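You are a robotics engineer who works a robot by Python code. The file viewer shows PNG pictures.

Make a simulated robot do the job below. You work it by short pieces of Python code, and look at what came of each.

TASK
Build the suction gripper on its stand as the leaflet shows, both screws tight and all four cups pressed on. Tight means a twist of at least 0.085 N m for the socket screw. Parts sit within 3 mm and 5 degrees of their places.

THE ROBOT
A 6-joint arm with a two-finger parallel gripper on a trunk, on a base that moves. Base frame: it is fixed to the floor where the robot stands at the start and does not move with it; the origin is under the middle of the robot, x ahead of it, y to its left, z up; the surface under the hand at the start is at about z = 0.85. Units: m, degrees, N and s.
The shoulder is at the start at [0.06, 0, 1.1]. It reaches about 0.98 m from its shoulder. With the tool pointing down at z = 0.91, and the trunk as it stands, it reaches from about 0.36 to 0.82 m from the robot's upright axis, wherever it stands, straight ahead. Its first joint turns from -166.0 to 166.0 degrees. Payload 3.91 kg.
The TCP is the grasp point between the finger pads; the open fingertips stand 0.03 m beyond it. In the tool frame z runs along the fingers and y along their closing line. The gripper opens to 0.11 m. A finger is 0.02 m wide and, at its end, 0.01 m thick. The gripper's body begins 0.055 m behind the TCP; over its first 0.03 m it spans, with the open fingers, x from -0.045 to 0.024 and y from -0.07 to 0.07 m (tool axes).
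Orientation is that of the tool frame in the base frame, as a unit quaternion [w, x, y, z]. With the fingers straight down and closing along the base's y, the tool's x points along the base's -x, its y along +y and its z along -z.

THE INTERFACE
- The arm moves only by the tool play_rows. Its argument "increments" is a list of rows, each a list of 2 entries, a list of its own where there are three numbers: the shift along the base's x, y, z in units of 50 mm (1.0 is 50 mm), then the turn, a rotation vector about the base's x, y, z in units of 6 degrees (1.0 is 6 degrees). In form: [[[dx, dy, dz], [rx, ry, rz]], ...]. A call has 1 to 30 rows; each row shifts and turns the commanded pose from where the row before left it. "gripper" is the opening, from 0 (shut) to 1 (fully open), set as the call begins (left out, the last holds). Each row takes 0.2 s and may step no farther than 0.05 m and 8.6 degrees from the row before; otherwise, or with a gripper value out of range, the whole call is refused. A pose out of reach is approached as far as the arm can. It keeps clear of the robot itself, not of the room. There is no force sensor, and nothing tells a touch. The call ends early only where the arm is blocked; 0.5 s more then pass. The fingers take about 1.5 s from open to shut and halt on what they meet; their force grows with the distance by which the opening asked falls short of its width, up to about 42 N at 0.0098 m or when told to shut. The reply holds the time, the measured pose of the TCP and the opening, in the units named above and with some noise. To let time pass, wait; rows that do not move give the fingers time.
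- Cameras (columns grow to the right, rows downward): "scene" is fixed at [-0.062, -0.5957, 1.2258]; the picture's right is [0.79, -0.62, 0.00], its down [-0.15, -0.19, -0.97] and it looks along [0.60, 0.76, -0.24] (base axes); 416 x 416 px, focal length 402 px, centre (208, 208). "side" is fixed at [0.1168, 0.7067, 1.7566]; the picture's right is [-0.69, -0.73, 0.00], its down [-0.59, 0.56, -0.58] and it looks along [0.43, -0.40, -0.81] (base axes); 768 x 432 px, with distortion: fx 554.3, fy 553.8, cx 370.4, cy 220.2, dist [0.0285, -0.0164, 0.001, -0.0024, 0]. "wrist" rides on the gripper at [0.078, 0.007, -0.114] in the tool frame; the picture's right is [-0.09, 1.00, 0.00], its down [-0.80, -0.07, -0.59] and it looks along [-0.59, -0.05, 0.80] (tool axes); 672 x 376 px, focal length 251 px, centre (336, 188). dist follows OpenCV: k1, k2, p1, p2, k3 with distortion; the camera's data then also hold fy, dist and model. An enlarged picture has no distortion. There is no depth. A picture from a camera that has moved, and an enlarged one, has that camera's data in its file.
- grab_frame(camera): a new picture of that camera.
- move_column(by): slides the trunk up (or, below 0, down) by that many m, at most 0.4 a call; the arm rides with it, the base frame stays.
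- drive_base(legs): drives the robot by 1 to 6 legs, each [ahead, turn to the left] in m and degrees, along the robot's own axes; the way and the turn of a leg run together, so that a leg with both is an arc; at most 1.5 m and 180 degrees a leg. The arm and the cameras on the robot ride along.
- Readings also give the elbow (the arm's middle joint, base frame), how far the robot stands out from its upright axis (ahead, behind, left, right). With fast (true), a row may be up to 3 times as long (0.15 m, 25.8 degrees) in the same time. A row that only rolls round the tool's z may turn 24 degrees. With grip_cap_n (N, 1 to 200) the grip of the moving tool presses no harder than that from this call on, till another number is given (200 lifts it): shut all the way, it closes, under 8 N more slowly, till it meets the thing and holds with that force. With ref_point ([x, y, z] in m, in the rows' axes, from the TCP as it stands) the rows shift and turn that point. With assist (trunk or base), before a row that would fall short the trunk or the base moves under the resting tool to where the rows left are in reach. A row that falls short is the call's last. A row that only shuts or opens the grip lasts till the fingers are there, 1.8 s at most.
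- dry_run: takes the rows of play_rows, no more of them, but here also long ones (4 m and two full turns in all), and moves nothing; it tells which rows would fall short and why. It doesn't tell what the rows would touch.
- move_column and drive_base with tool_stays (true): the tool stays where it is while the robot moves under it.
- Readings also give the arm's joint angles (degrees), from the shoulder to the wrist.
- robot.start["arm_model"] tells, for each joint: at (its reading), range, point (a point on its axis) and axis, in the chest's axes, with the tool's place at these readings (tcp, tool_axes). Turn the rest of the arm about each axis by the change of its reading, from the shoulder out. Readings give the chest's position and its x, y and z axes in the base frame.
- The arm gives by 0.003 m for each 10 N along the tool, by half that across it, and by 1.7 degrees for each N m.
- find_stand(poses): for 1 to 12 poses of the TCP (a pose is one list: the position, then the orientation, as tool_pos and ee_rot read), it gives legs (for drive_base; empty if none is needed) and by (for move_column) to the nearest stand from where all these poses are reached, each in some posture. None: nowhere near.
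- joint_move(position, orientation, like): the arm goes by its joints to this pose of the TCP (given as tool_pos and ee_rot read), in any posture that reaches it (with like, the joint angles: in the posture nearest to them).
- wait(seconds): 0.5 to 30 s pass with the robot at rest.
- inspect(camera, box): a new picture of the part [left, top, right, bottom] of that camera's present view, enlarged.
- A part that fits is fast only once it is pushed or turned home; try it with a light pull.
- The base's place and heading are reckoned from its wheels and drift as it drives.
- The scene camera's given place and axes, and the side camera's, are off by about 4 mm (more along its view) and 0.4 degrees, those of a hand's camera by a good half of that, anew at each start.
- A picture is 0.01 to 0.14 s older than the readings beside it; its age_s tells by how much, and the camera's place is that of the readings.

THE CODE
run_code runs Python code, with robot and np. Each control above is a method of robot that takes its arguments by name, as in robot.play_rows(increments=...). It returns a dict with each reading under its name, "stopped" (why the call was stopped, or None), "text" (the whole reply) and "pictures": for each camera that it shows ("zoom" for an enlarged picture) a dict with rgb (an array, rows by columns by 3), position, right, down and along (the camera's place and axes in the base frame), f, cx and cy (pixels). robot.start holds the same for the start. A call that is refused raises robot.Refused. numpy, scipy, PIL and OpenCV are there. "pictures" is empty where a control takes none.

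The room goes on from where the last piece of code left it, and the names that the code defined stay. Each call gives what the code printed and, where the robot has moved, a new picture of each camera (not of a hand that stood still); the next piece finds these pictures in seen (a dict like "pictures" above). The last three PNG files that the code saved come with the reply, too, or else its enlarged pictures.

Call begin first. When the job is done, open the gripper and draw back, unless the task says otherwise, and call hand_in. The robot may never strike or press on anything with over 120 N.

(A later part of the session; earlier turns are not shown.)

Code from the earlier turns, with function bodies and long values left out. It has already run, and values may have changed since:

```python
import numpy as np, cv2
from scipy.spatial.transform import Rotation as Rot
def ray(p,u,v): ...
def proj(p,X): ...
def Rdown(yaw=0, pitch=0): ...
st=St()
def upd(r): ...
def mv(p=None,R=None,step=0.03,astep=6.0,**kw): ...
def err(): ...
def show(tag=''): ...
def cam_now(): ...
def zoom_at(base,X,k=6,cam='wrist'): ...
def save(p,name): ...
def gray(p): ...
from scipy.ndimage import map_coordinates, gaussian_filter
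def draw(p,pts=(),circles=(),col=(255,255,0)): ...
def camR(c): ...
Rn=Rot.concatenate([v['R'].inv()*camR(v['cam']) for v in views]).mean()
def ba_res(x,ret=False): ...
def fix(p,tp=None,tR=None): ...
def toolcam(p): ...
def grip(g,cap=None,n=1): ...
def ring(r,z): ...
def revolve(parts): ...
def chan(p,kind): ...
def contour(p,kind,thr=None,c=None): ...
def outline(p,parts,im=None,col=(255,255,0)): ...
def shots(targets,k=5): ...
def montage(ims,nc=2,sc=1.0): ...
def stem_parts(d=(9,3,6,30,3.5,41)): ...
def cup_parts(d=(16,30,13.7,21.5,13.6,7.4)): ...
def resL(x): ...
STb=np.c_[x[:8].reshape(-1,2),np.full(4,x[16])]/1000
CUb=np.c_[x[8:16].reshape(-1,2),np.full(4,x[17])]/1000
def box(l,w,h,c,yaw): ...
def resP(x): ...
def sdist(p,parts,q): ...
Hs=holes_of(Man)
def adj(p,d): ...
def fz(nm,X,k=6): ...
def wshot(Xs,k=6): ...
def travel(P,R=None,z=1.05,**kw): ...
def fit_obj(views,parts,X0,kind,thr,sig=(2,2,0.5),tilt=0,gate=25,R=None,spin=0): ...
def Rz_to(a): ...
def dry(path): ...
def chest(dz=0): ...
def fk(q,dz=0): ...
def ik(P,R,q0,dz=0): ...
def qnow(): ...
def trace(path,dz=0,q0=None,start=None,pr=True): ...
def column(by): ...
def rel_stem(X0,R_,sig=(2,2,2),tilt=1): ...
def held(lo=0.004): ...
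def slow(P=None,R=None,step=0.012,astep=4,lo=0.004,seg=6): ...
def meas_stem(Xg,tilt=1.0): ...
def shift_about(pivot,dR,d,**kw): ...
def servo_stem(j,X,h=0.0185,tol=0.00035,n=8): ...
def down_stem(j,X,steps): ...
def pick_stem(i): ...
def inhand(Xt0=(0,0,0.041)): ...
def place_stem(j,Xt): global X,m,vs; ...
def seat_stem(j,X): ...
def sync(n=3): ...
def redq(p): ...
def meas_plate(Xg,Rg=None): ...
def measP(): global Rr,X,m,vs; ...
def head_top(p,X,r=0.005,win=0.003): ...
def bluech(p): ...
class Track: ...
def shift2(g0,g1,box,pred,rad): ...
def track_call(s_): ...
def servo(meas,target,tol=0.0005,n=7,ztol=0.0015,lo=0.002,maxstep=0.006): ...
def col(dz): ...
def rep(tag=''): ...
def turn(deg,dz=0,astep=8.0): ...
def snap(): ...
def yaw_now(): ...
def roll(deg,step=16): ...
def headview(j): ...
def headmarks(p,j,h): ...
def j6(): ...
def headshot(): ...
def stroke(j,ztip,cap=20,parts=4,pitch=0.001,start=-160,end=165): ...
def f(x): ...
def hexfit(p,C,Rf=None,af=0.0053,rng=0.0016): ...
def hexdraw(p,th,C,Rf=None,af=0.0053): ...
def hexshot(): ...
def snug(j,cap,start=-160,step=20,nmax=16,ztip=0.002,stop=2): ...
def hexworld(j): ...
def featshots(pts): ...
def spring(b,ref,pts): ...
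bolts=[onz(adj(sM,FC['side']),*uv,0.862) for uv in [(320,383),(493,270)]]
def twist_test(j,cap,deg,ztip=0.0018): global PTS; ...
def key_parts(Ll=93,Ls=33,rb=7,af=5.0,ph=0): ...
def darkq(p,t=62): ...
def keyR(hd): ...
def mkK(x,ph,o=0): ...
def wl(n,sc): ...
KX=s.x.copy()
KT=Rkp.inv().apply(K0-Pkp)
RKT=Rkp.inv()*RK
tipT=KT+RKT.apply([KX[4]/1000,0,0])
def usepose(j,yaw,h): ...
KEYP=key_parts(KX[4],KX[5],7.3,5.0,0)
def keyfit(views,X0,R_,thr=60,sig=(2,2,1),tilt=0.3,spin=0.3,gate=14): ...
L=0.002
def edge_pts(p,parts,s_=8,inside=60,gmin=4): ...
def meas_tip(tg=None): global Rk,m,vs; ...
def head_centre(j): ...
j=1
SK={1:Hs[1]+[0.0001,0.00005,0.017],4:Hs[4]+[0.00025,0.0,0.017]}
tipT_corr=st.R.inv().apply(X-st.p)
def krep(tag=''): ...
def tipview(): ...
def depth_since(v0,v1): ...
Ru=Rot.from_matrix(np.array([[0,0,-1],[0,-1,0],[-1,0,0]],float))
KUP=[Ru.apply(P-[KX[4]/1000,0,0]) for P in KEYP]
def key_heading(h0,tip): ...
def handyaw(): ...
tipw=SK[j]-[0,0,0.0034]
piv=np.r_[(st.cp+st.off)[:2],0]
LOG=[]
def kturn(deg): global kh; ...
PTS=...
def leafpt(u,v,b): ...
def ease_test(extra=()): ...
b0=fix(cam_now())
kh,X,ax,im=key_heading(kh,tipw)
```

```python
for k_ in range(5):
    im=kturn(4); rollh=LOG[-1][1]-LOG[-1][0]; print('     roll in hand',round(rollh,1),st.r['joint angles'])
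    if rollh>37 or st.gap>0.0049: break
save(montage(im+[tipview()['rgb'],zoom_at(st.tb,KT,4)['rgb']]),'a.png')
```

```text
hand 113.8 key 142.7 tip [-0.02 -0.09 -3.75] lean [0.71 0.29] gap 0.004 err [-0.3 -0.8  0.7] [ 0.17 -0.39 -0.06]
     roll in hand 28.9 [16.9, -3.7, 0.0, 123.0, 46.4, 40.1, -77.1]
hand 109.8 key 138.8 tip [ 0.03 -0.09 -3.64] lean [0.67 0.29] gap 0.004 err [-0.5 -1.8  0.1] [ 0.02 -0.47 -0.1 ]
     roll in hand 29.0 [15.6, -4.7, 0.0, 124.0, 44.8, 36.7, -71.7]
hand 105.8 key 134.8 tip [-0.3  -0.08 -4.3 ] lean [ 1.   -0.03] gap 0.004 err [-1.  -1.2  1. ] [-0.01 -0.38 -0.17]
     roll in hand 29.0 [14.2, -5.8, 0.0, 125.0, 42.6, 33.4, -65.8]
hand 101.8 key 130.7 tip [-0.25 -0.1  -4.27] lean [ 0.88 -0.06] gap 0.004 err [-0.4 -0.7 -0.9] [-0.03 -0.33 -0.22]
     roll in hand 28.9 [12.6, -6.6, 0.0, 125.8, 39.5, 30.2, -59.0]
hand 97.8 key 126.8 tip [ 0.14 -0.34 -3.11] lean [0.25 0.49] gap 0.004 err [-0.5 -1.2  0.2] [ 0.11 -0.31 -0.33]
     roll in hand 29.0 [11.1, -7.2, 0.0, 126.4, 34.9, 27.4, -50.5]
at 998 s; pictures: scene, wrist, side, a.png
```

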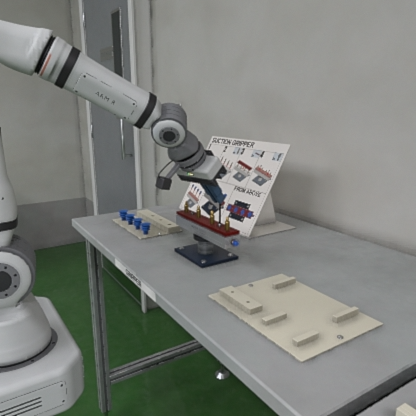

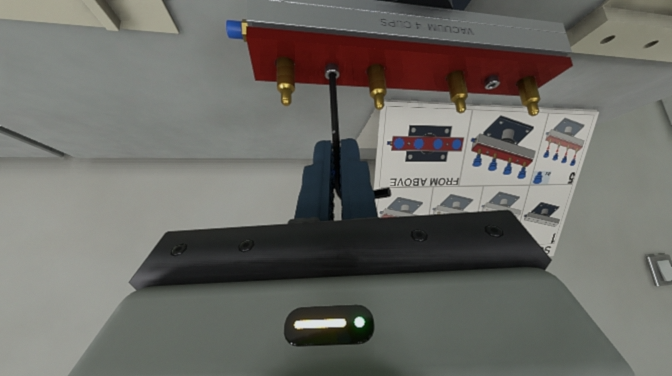

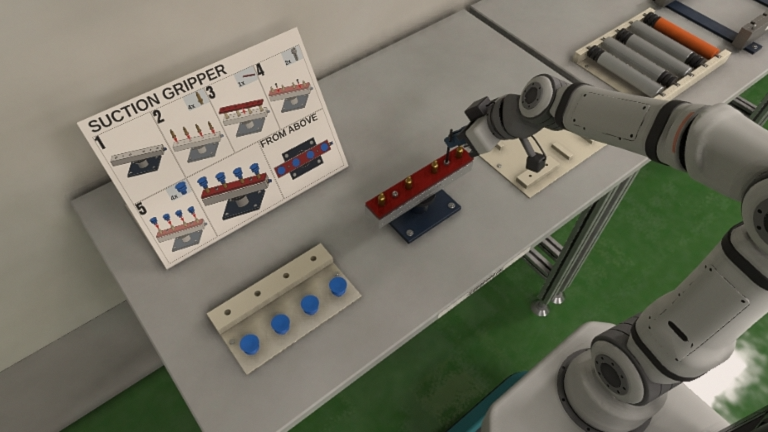

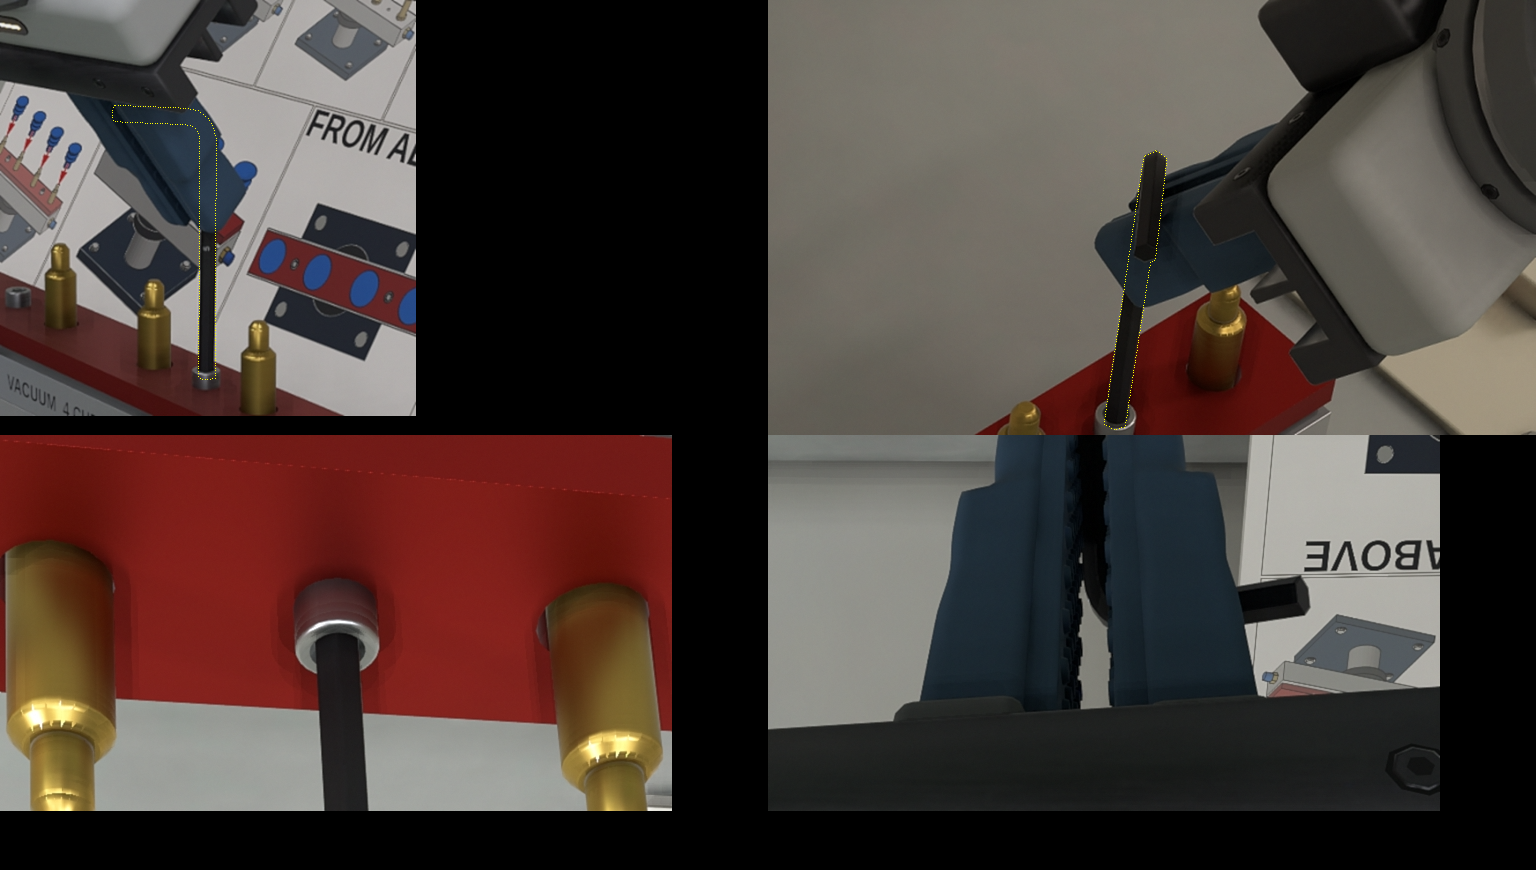

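```python
def rot_err():
    c=cam_now(); Rc=camR(c)*Rn.inv()
    return ((Rc*st.cR.inv()).as_rotvec(degrees=True)*2+(st.R*st.cR.inv()).as_rotvec(degrees=True))/3
def cycles(n,adv=1.0,back=3.0):
    U=[];Ld=[]
    for k_ in range(n):
        shift_about(piv,Rot.from_euler('z',back,degrees=True),np.zeros(3),astep=2); U.append(rot_err())
        shift_about(piv,Rot.from_euler('z',-back-adv,degrees=True),np.zeros(3),astep=2); Ld.append(rot_err()); held(L)
    U=np.array(U);Ld=np.array(Ld); d=(Ld-U)[:,2]
    print('free',U[:,2].round(2),'\nload',Ld[:,2].round(2),'\n give',(Ld-U).mean(0).round(3),'=> %.3f +- %.3f N m'%(d.mean()/1.7,d.std(ddof=1)/np.sqrt(n)/1.7))
cycles(8,adv=1.0)
kh,X,ax,im=key_heading(kh-8,tipw); print('hand',handyaw(),'key',kh,(X-SK[j])*1000,st.gap,st.r['joint angles'])
save(montage(im+[tipview()['rgb'],zoom_at(st.tb,KT,4)['rgb']]),'a.png')
```

```text
free [-0.46 -0.33 -0.09 -0.26 -0.41 -0.01 -0.3  -0.26] 
load [ 0.21  0.2   0.16  0.27  0.02 -0.    0.2   0.09] 
 give [-0.118 -0.072  0.406] => 0.239 +- 0.042 N m
hand 89.80000000000001 key 128.40941825727552 [ 0.1624 -0.3348 -3.2299] 0.004 [7.4, -8.1, 0.0, 127.2, 20.9, 22.6, -29.4]
at 1010 s; pictures: scene, wrist, side, a.png
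```

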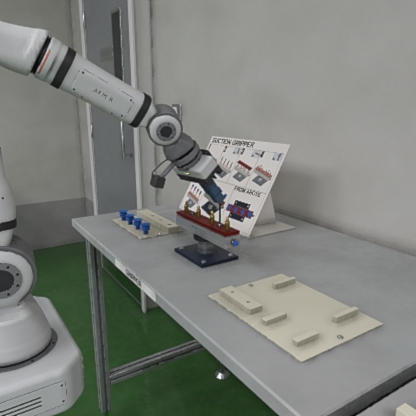

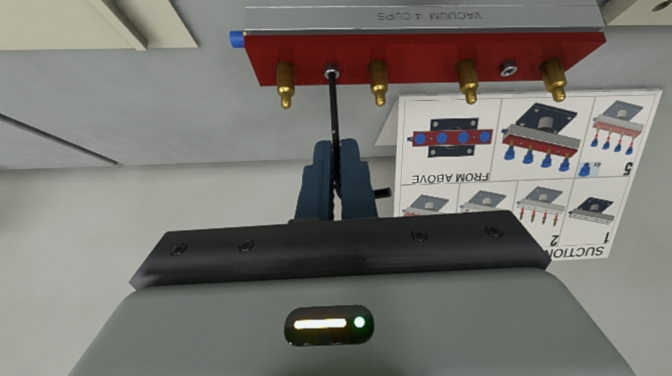

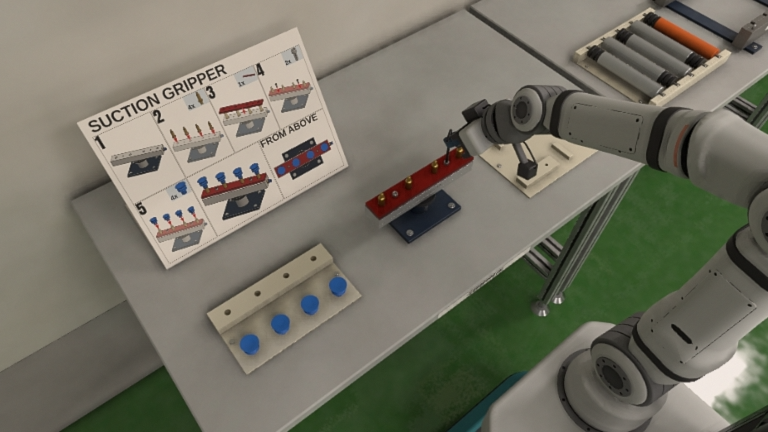

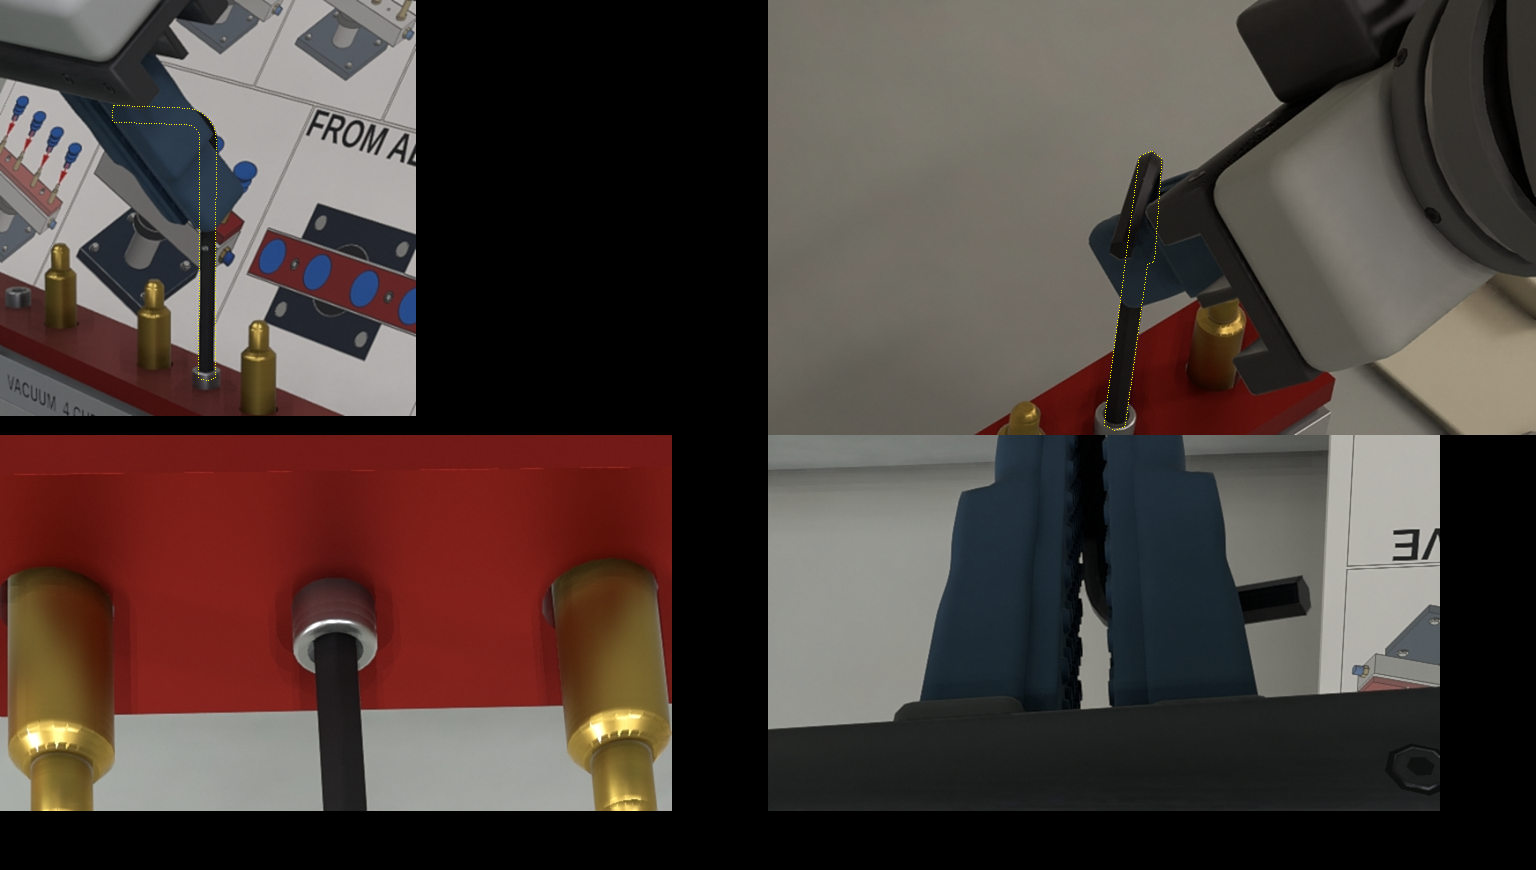

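```python
shift_about(piv,Rot.from_euler('z',3.5,degrees=True),np.zeros(3),astep=2)
cycles(8,adv=0.0,back=4.0)
print(handyaw())
```

```text
free [-0.07 -0.15 -0.23 -0.22 -0.02 -0.26 -0.13 -0.12] 
load [ 0.14  0.09 -0.1  -0.07  0.35  0.05  0.02  0.09] 
 give [-0.114 -0.081  0.221] => 0.130 +- 0.018 N m
93.30000000000001
at 1022 s; pictures: scene, wrist, side
```

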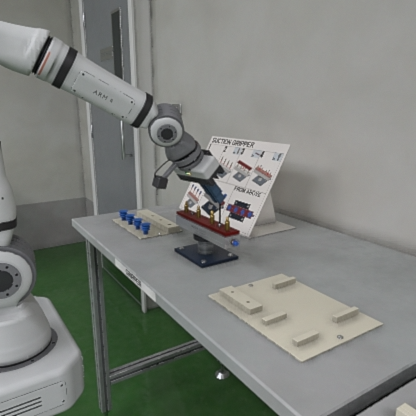

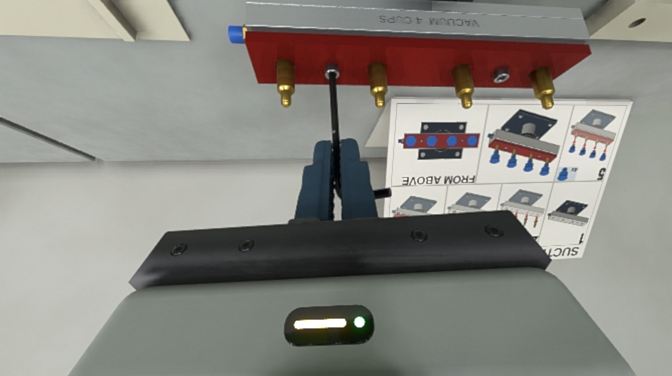

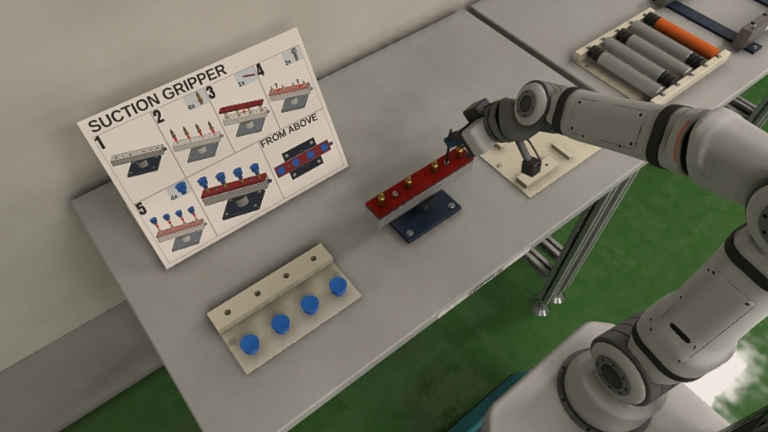

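```python
shift_about(piv,Rot.from_euler('z',2,degrees=True),np.zeros(3),astep=2)
mv(st.cp+[0,0,0.008],step=0.001); mv(st.cp+[0,0,0.014],step=0.004); upd(robot.wait(seconds=0.5)); held(L); show()
w=wshot([SK[1]],6)[0]; th,C,sc=hexfit(w,Hs[1]+[0,0,0.0163],rng=0.002); print('wrist',th,sc)
th2,C2,sc2,zs,zc=head_centre(1); print('side',th2,sc2)
save(montage([hexdraw(w,th,C),draw(zc,circles=[(Hs[1]+[0,0,0.017],0.005)]),zs['rgb']]),'a.png')
```

```text
p [0.5131 0.1051 1.0528] err mm [-0.61  0.12 -0.42] deg [-0.14 -0.03 -0.23] gap 0.0039 t 1026.2
wrist 33.97775223438023 0.7705368968679394
side 36.401836013456936 0.8965771758672745
at 1026 s; pictures: scene, wrist, side, a.png
```

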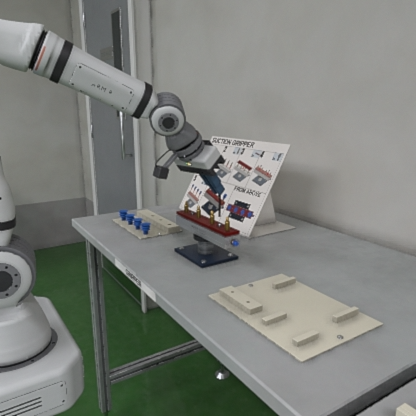

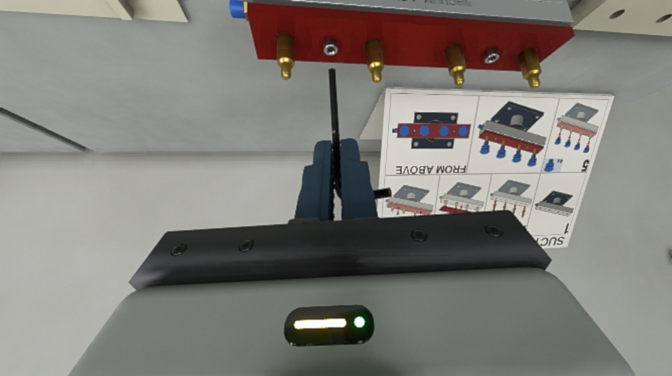

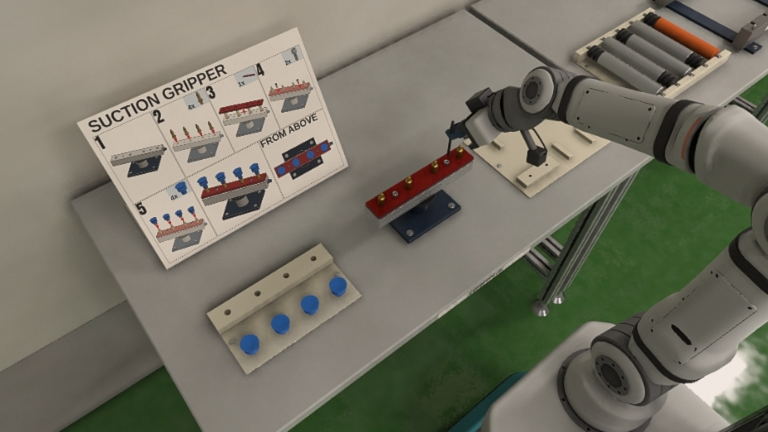

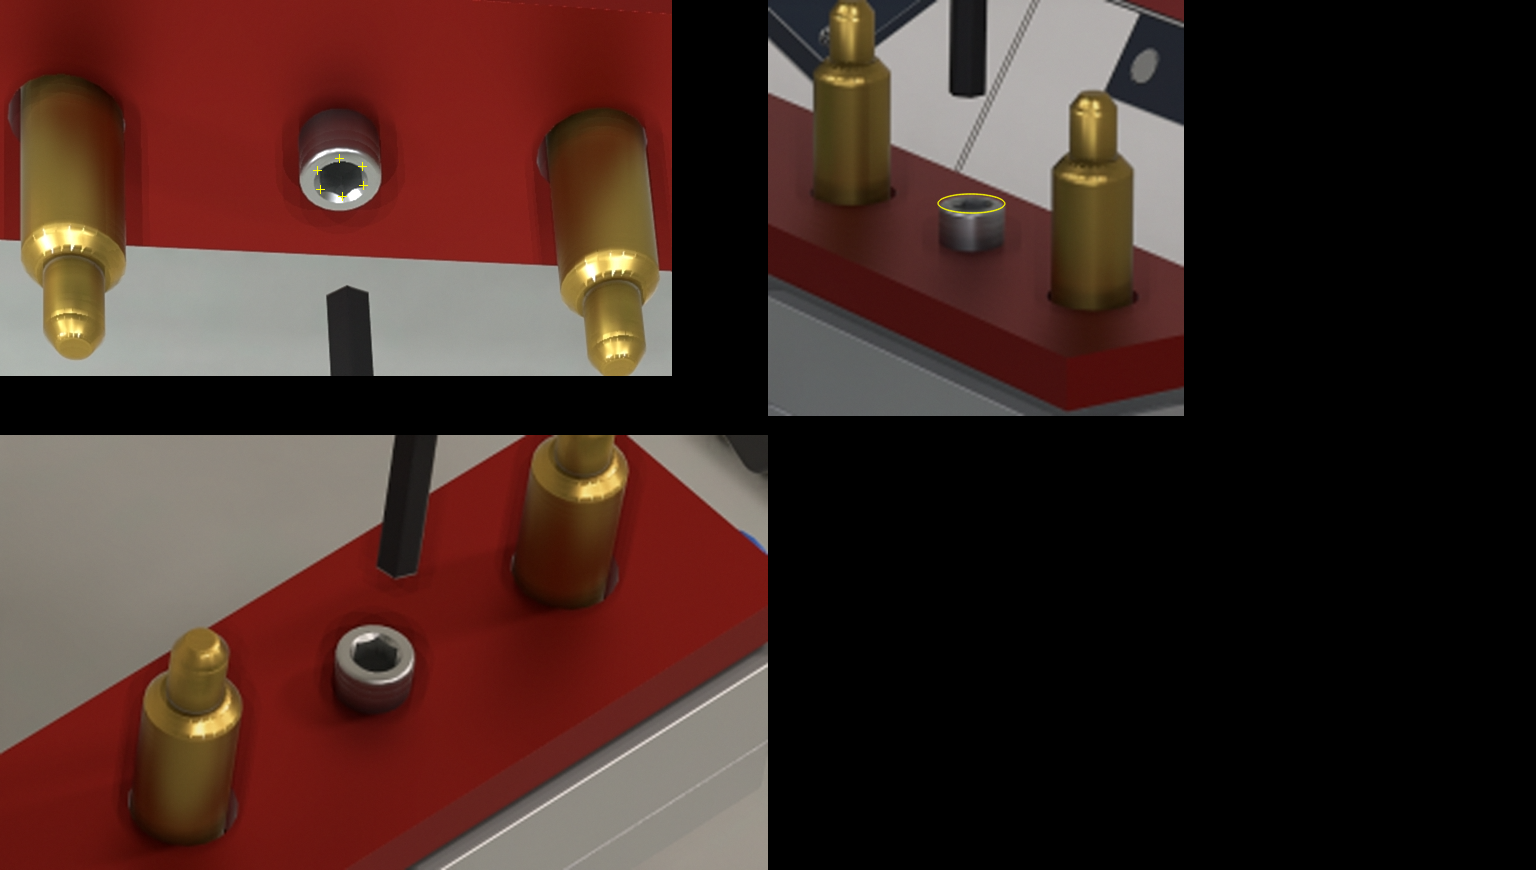

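```python
RKT0=RKT; RKT=st.cR.inv()*Rot.from_euler('z',29,degrees=True)*st.cR*RKT0
def key_in(j,hand):
    global piv,tipT,tipw
    R_=Rdown(hand-90,40)
    slow(SK[j]+[0,0,0.045]-st.cR.apply(tipT) if False else st.cp+[0,0,max(0,SK[j][2]+0.04-(st.cp+st.cR.apply(tipT))[2])],lo=L)
    slow(SK[j]+[0,0,0.04]-R_.apply(tipT),R_,lo=L); sync(2)
    slow(SK[j]+[0,0,0.008]-R_.apply(tipT),R_,lo=L); upd(robot.wait(seconds=0.5))
    X=meas_tip(); ax=Rk.apply([-1,0,0]); print('tip',((X-SK[j])*1000).round(2),'lean',np.degrees(ax[:2]).round(2))
    dR=Rz_to(ax).inv() if np.degrees(np.arccos(ax[2]))>0.6 else Rot.identity()
    shift_about(X,dR,SK[j]+[0,0,0.003]-X,step=0.003)
    P=servo(meas_tip,SK[j]+[0,0,0.0015],tol=0.0003,n=16,ztol=0.0008)
    if np.linalg.norm((P-SK[j])[:2])>0.00045: raise RuntimeError('not centred')
    piv=np.r_[(st.cp+st.cR.apply(tipT)+(SK[j]-st.cp-st.off))[:2],SK[j][2]]
    top=(P-SK[j])[2]*1000; v0=tipview(); col(-0.003); d,mx=depth_since(v0,tipview()); print('first 3 mm: went',round(d,2),mx)
    v0=tipview(); tot=d
    for k_ in range(4):
        col(-0.001); d2,mx=depth_since(v0,tipview()); print(k_+1,'mm commanded; went',round(d2,2),mx)
        if k_+1-d2>0.6: break
    print('depth',round(tot+d2-top,2)); tipw=SK[j]-[0,0,0.0034]
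    return tot+d2-top
def depth_since(v0,v1):
    c=proj(v0,tipT).round().astype(int)
    sh,mx=shift2(gray(v0),gray(v1),(c[0]-40,c[1]-85,c[0]+40,c[1]-40),(0,10),40)
    axis=RKT.apply([1,0,0]); per=proj(v0,tipT-axis*0.001)-proj(v0,tipT)
    return float(sh@per/(per@per)),round(float(mx),2)
j=1; key_in(1,156)
save(montage([tipview()['rgb'],fz('scene',SK[1],12)['rgb']]),'a.png')
```

```text
sync [ 0.4 -1.8  0.9] [ 0.16 -0.21 -0.02]
tip [-0.5   0.47  8.89] lean [1.21 0.11]
  err mm [-0.08 -1.03  2.42]
  err mm [ 0.28  0.78 -2.61]
  err mm [0.25 0.34 1.14]
  err mm [ 0.39  0.44 -2.47]
  err mm [0.19 0.26 0.99]
  err mm [-1.07  0.43 -2.35]
  err mm [ 0.55  0.55 -2.56]
  err mm [ 0.04 -0.12 -2.28]
  err mm [ 0.32 -0.3   1.76]
  err mm [-0.64 -0.21 -2.13]
  err mm [-0.17  0.18  1.64]
  err mm [0.14 0.08 1.29]
  err mm [ 0.22  0.16 -2.27]
  err mm [-0.35  0.83 -1.27]
  err mm [-0.11  0.92  2.32]
  err mm [-0.29  0.13 -2.12]
  not within tolerance
first 3 mm: went 3.29 0.97
1 mm commanded; went 0.23 0.99
depth 4.14
at 1059 s; pictures: scene, wrist, side, a.png
```

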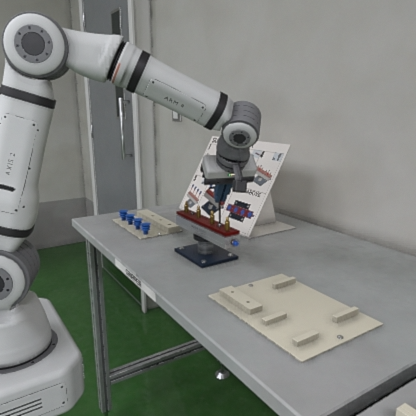

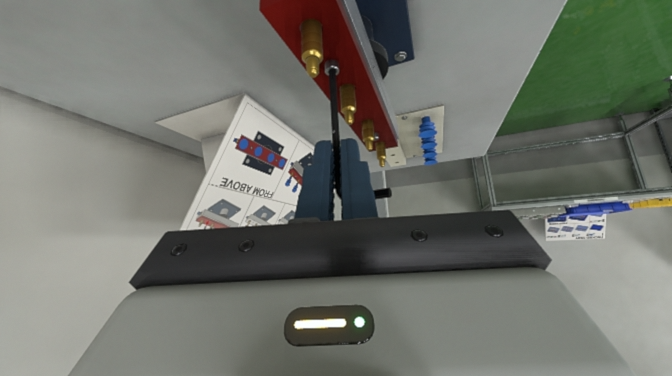

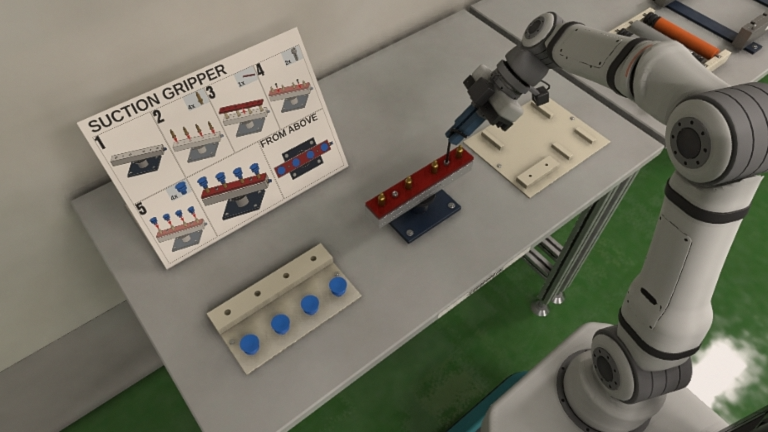

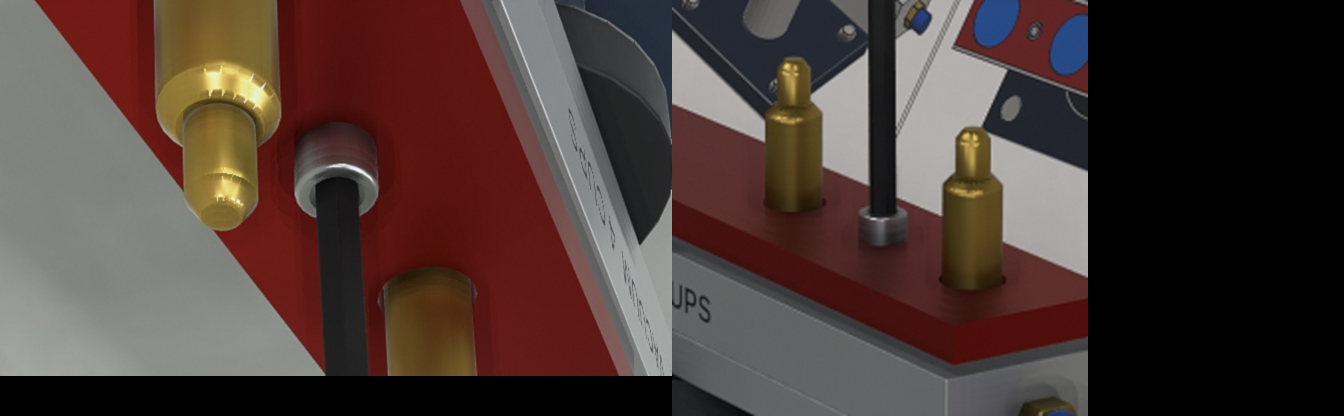

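```python
show(); print('tip by readings',((st.p+st.R.apply(tipT))-SK[1])*1000)
X=meas_tip(); print((X-SK[1])*1000,np.degrees(Rk.apply([-1,0,0])[:2]))
kh,X,ax,im=key_heading(185,SK[1]-[0,0,0.001]); print('hand',handyaw(),'key',kh,(X-SK[1])*1000,np.degrees(ax[:2]))
save(montage(im+[fz('side',SK[1],16)['rgb'],draw(tipview(),[tipT])]),'a.png')
```

```text
p [0.5244 0.0879 1.0347] err mm [ 1.   -0.43  0.41] deg [-0.06  0.48 -0.08] gap 0.0039 t 1059.2
tip by readings [ 0.6989 -0.8783 -1.7227]
[-0.1926  0.1522 -0.609 ] [0.2817 0.0226]
hand 155.99451807127215 key -176.7231708341287 [-0.008   0.032  -0.6368] [-0.3231  0.5358]
at 1059 s; pictures: a.png
```

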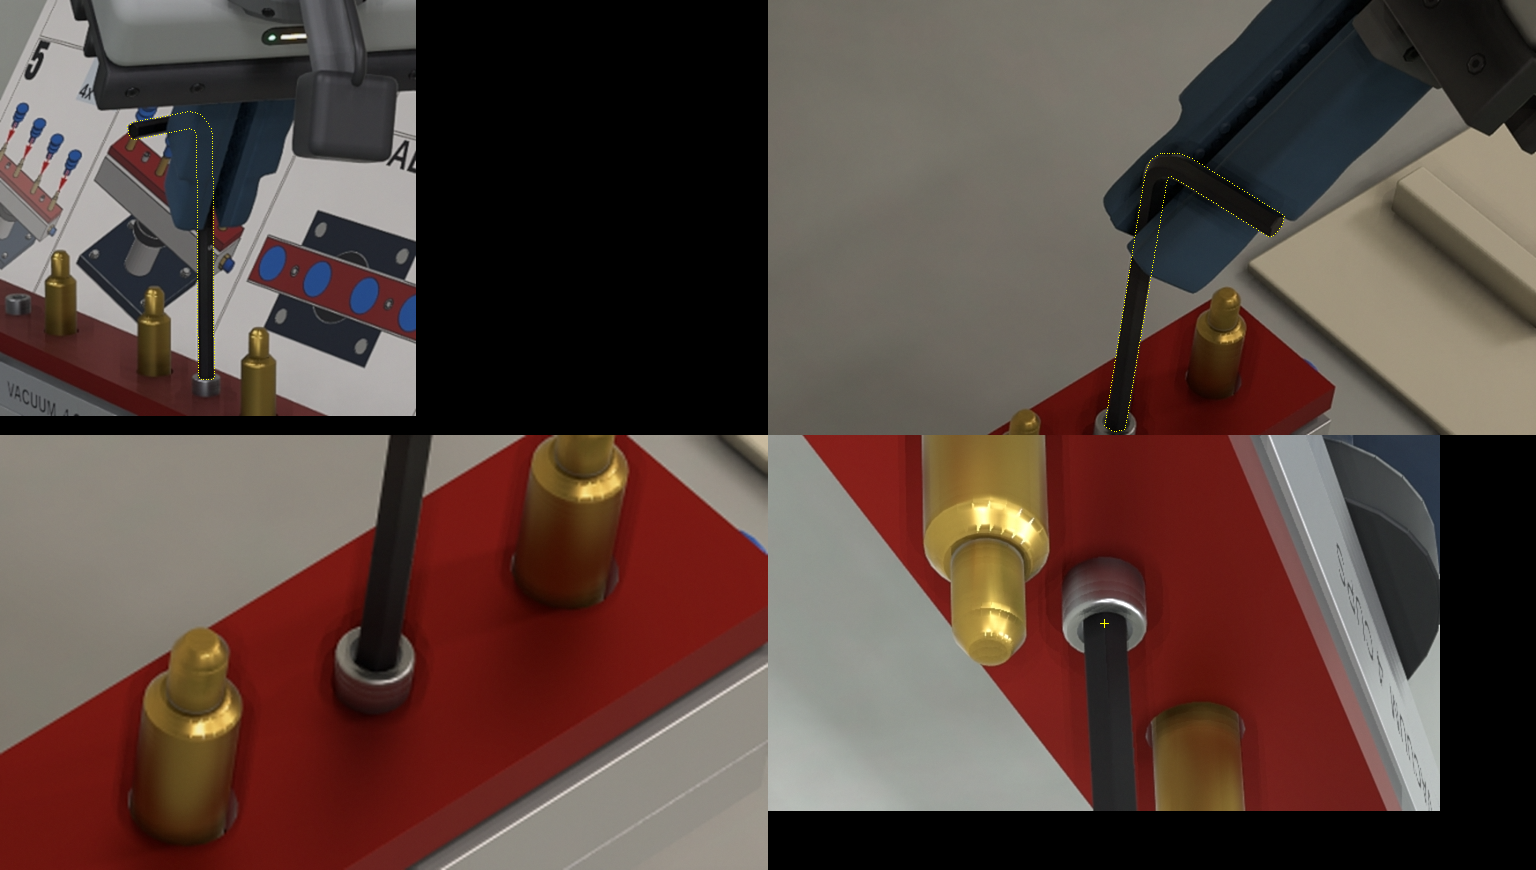

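```python
def kstate(tag='',zg=None):
    global kh,kz,im
    upd(robot.wait(seconds=0.5)); held(L)
    kh,X,ax,im=key_heading(handyaw()%360+28.5,SK[j]+[0,0,kz if zg is None else zg]); kz=X[2]-SK[j][2]
    print(tag,'hand',round(handyaw(),1),'roll',round((kh-handyaw())%360,1),'tip',((X-SK[j])*1000).round(2),'lean',np.degrees(ax[:2]).round(2),'gap',st.gap,'err',err()[0].round(1))
kz=-0.0006
col(-0.001); kstate('1')
if kz>-0.0012:
    shift_about(piv,Rot.from_euler('z',2.5,degrees=True),np.zeros(3),astep=2); kstate('wiggle',kz-0.001)
save(montage(im+[draw(tipview(),[tipT])]),'a.png')
```

```text
1 hand 156.0 roll 27.4 tip [ 0.12  0.08 -1.82] lean [-0.34  0.62] gap 0.0039 err [0.5 0.6 1.2]
at 1061 s; pictures: scene, wrist, side, a.png
```

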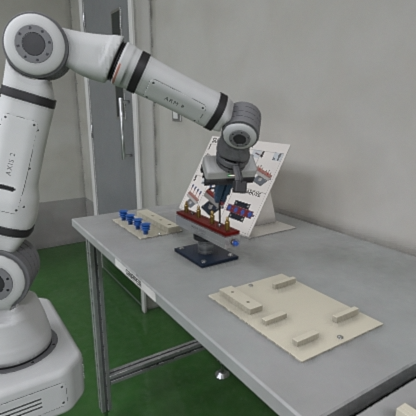

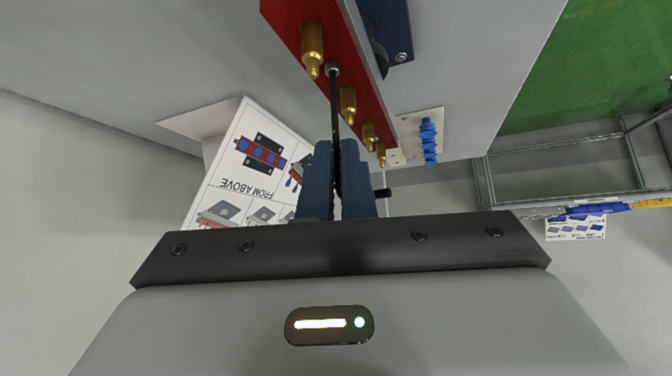

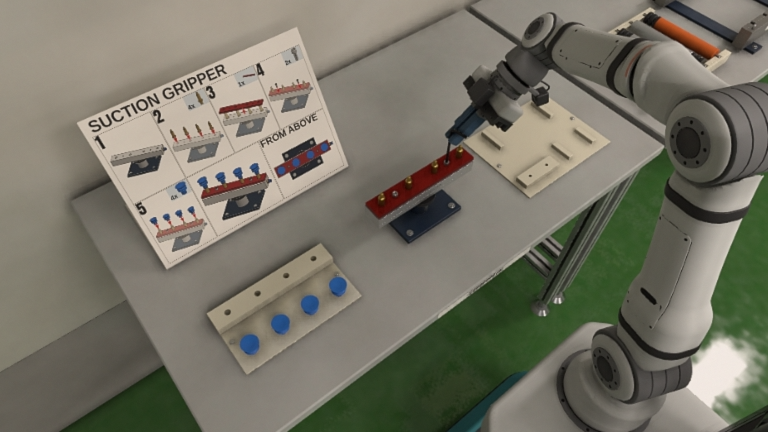

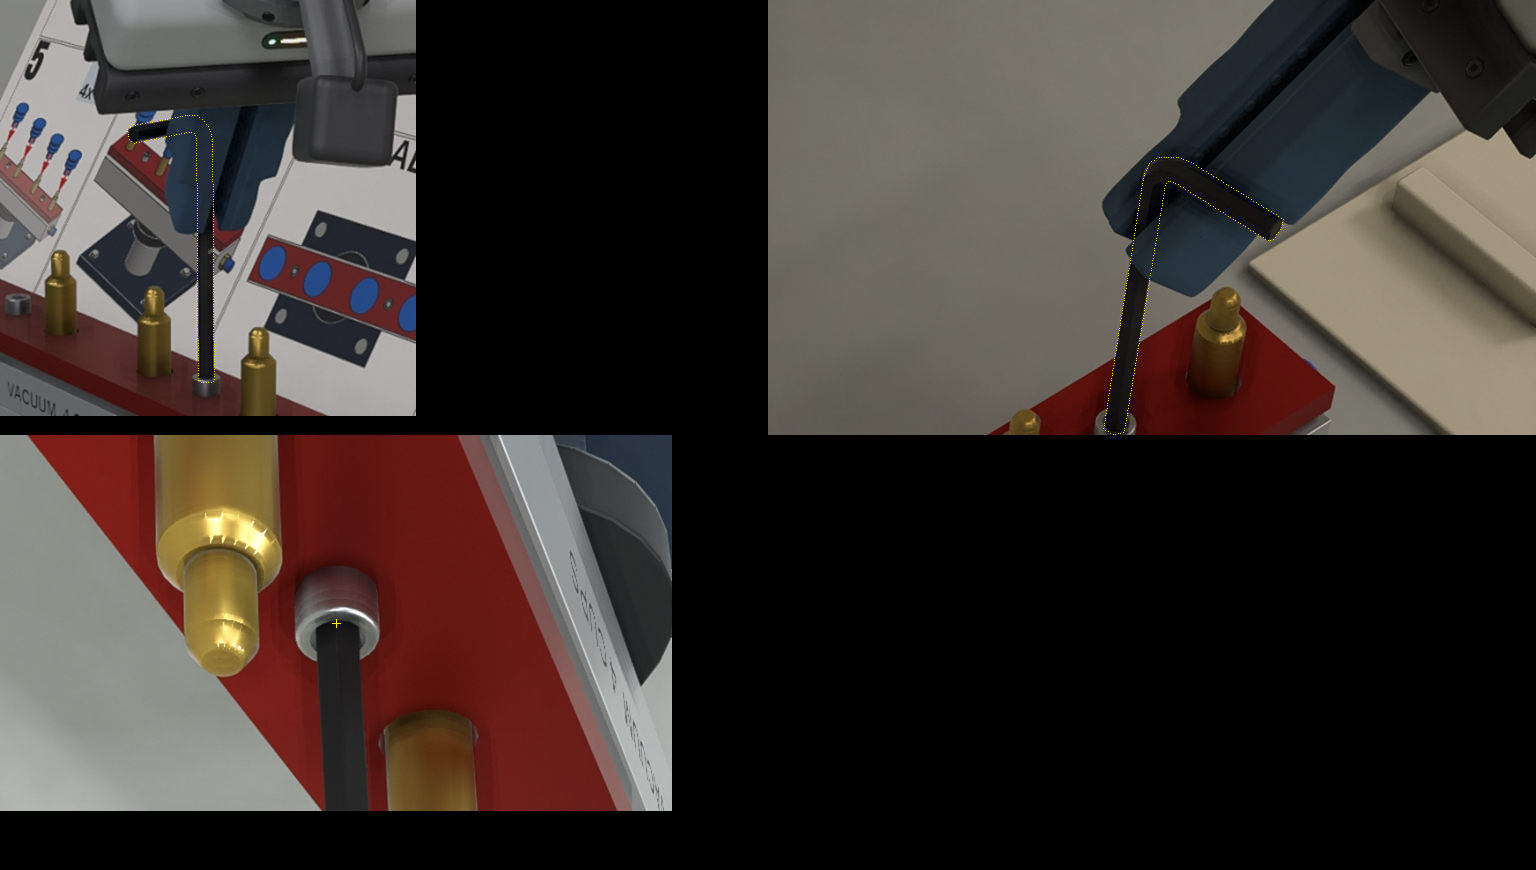

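```python
col(-0.0012); kstate('2',kz-0.001)
col(-0.001); kstate('3',kz-0.0003)
if kz<-0.0029:
    for k_ in range(8):
        shift_about(piv,Rot.from_euler('z',-5,degrees=True),np.zeros(3),astep=1.7); e=rot_err(); kstate('e %.2f'%e[2])
        if (kh-handyaw())%360>32.5 or st.gap>0.0046: break
save(montage(im+[draw(tipview(),[tipT]),zoom_at(st.tb,KT,4)['rgb']]),'a.png')
```

```text
2 hand 156.0 roll 27.5 tip [ 0.13  0.01 -3.06] lean [-0.34  0.74] gap 0.0039 err [ 0.7  0.2 -0.6]
3 hand 156.0 roll 28.7 tip [ 0.12 -0.14 -3.27] lean [-0.41  1.14] gap 0.0039 err [ 0.6 -0.   0.2]
e 0.20 hand 151.0 roll 28.3 tip [ 0.21  0.12 -3.2 ] lean [-0.75  0.8 ] gap 0.004 err [-0.5  1.1  1.9]
e 0.12 hand 146.0 roll 29.5 tip [ 0.15 -0.04 -3.24] lean [-0.7   0.75] gap 0.004 err [-0.6  0.5  1.4]
e 0.12 hand 141.0 roll 28.9 tip [ 0.2   0.02 -3.14] lean [-0.46  0.51] gap 0.004 err [-0.9 -0.3  1.1]
e 0.25 hand 136.0 roll 30.4 tip [-0.07 -0.11 -3.83] lean [0.04 0.83] gap 0.004 err [ 0.3 -0.3  0.4]
e 0.45 hand 131.0 roll 31.3 tip [-0.14  0.04 -3.84] lean [0.23 0.99] gap 0.004 err [0.7 0.8 0.7]
e 0.08 hand 126.0 roll 31.1 tip [-0.12  0.01 -3.61] lean [0.28 1.11] gap 0.004 err [ 0.6 -0.8  0.5]
e 0.37 hand 121.0 roll 31.5 tip [-0.05 -0.06 -4.01] lean [-0.    0.67] gap 0.004 err [-0.3 -1.   0.8]
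e 0.38 hand 116.0 roll 31.8 tip [-0.14  0.02 -4.07] lean [0.44 0.68] gap 0.004 err [0.1 0.4 0. ]
at 1075 s; pictures: scene, wrist, side, a.png
```

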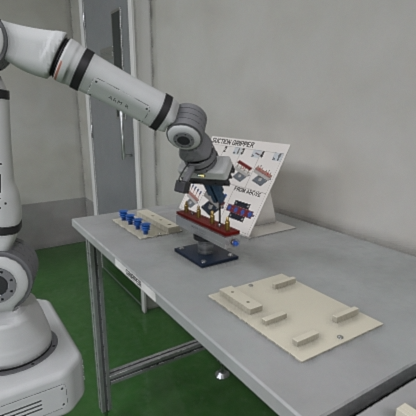

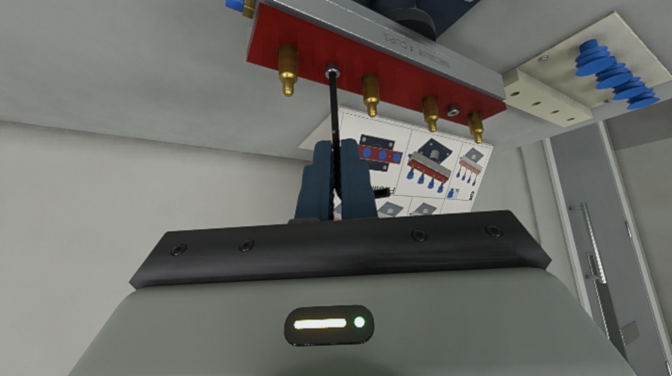

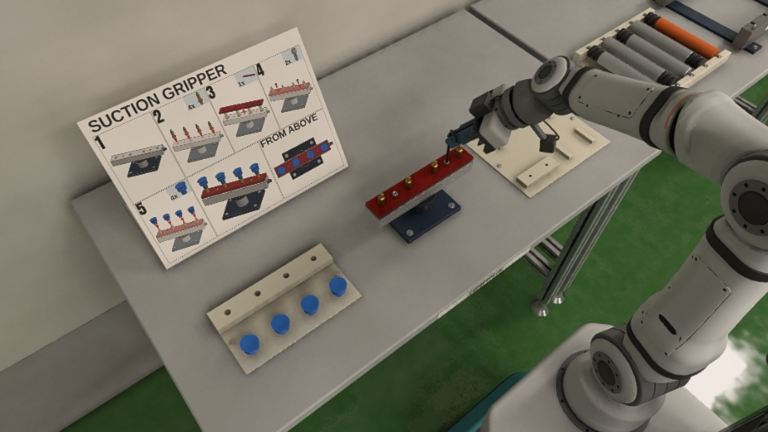

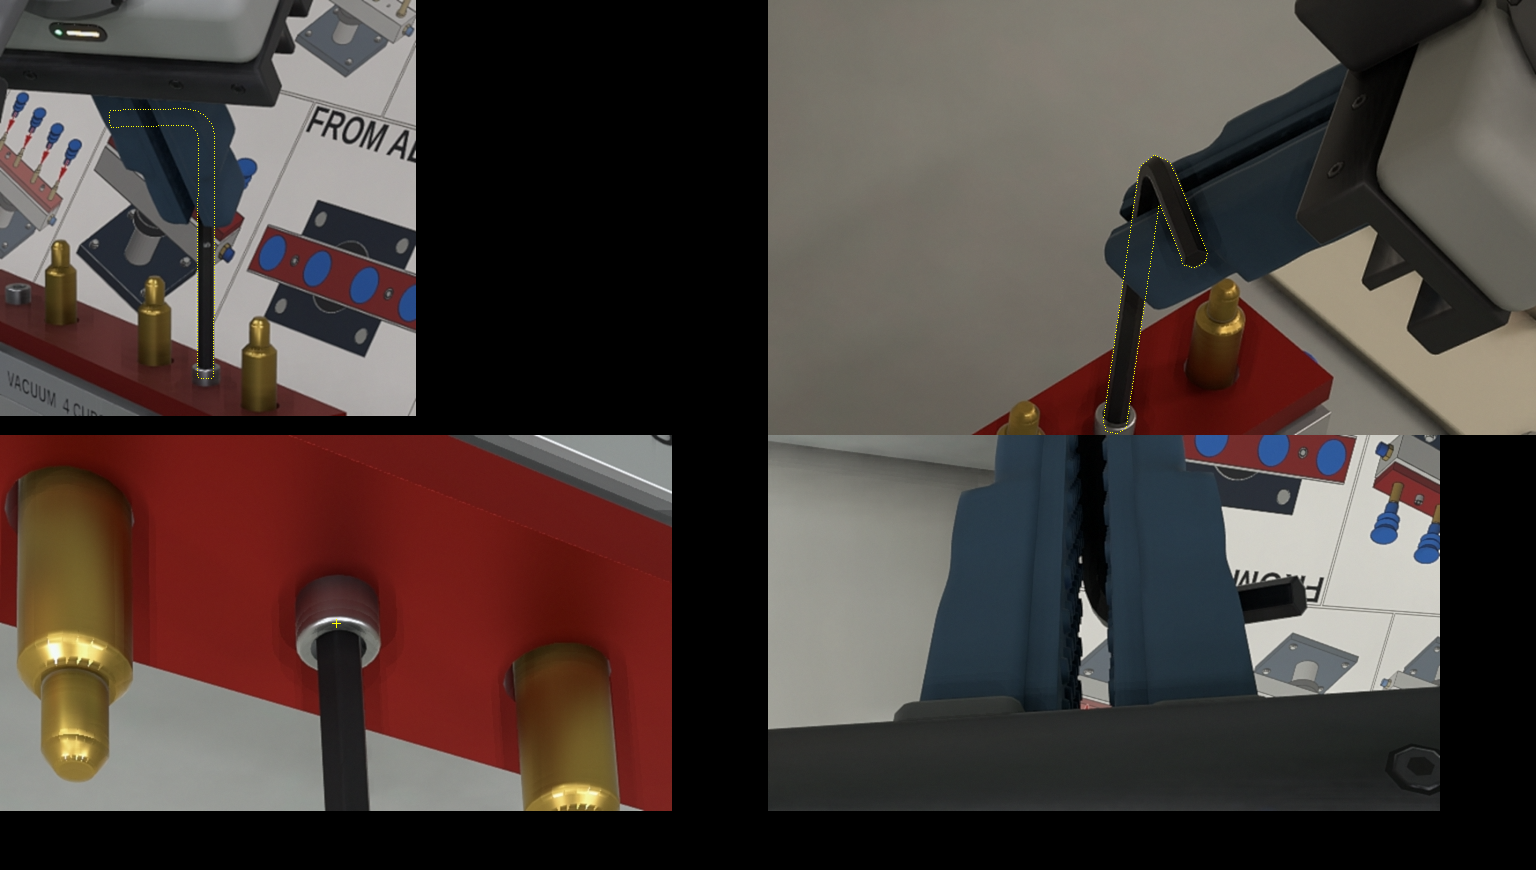

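```python
def cycles(n,adv=1.0,back=3.0):
    U=[];Ld=[]
    for k_ in range(n):
        shift_about(piv,Rot.from_euler('z',back,degrees=True),np.zeros(3),astep=2.5); U.append(rot_err())
        shift_about(piv,Rot.from_euler('z',-back-adv,degrees=True),np.zeros(3),astep=2.5); Ld.append(rot_err()); held(L)
    U=np.array(U);Ld=np.array(Ld); d=(Ld-U)[:,2]
    print(' back',U[:,2].round(2),'\n fwd ',Ld[:,2].round(2),'\n give %.3f +- %.3f deg'%(d.mean(),d.std(ddof=1)/np.sqrt(n)))
    return d.mean(),d.std(ddof=1)/np.sqrt(n)
def measure_twist(n=10):
    a,sa=cycles(n,adv=0.5,back=4.5); kstate('loaded')
    shift_about(piv,Rot.from_euler('z',5.5,degrees=True),np.zeros(3),astep=2)
    b_,sb=cycles(n,adv=0,back=4.5); kstate('free')
    print('TWIST %.3f +- %.3f N m'%((a-b_)/1.7,np.hypot(sa,sb)/1.7))
measure_twist()
save(montage(im+[draw(tipview(),[tipT]),zoom_at(st.tb,KT,4)['rgb']]),'a.png')
```

```text
back [-0.42 -0.58 -0.27 -0.34 -0.24 -0.24 -0.19 -0.26 -0.47 -0.52] 
 fwd  [ 0.37  0.09  0.17  0.28  0.4   0.06  0.16 -0.02  0.24 -0.04] 
 give 0.525 +- 0.060 deg
loaded hand 111.0 roll 31.9 tip [-0.18  0.2  -4.54] lean [1.18 0.59] gap 0.004 err [ 0.5 -0.9  0.3]
 back [-0.21  0.   -0.47 -0.46 -0.11 -0.45 -0.43 -0.4  -0.41 -0.31] 
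 fwd  [-0.3  -0.11  0.1  -0.01 -0.17 -0.09 -0.07  0.01 -0.33  0.13] 
 give 0.240 +- 0.081 deg
free hand 116.5 roll 28.4 tip [-0.09  0.   -4.26] lean [0.8  1.21] gap 0.004 err [0.  0.1 1.2]
TWIST 0.168 +- 0.060 N m
at 1106 s; pictures: scene, wrist, side, a.png
```

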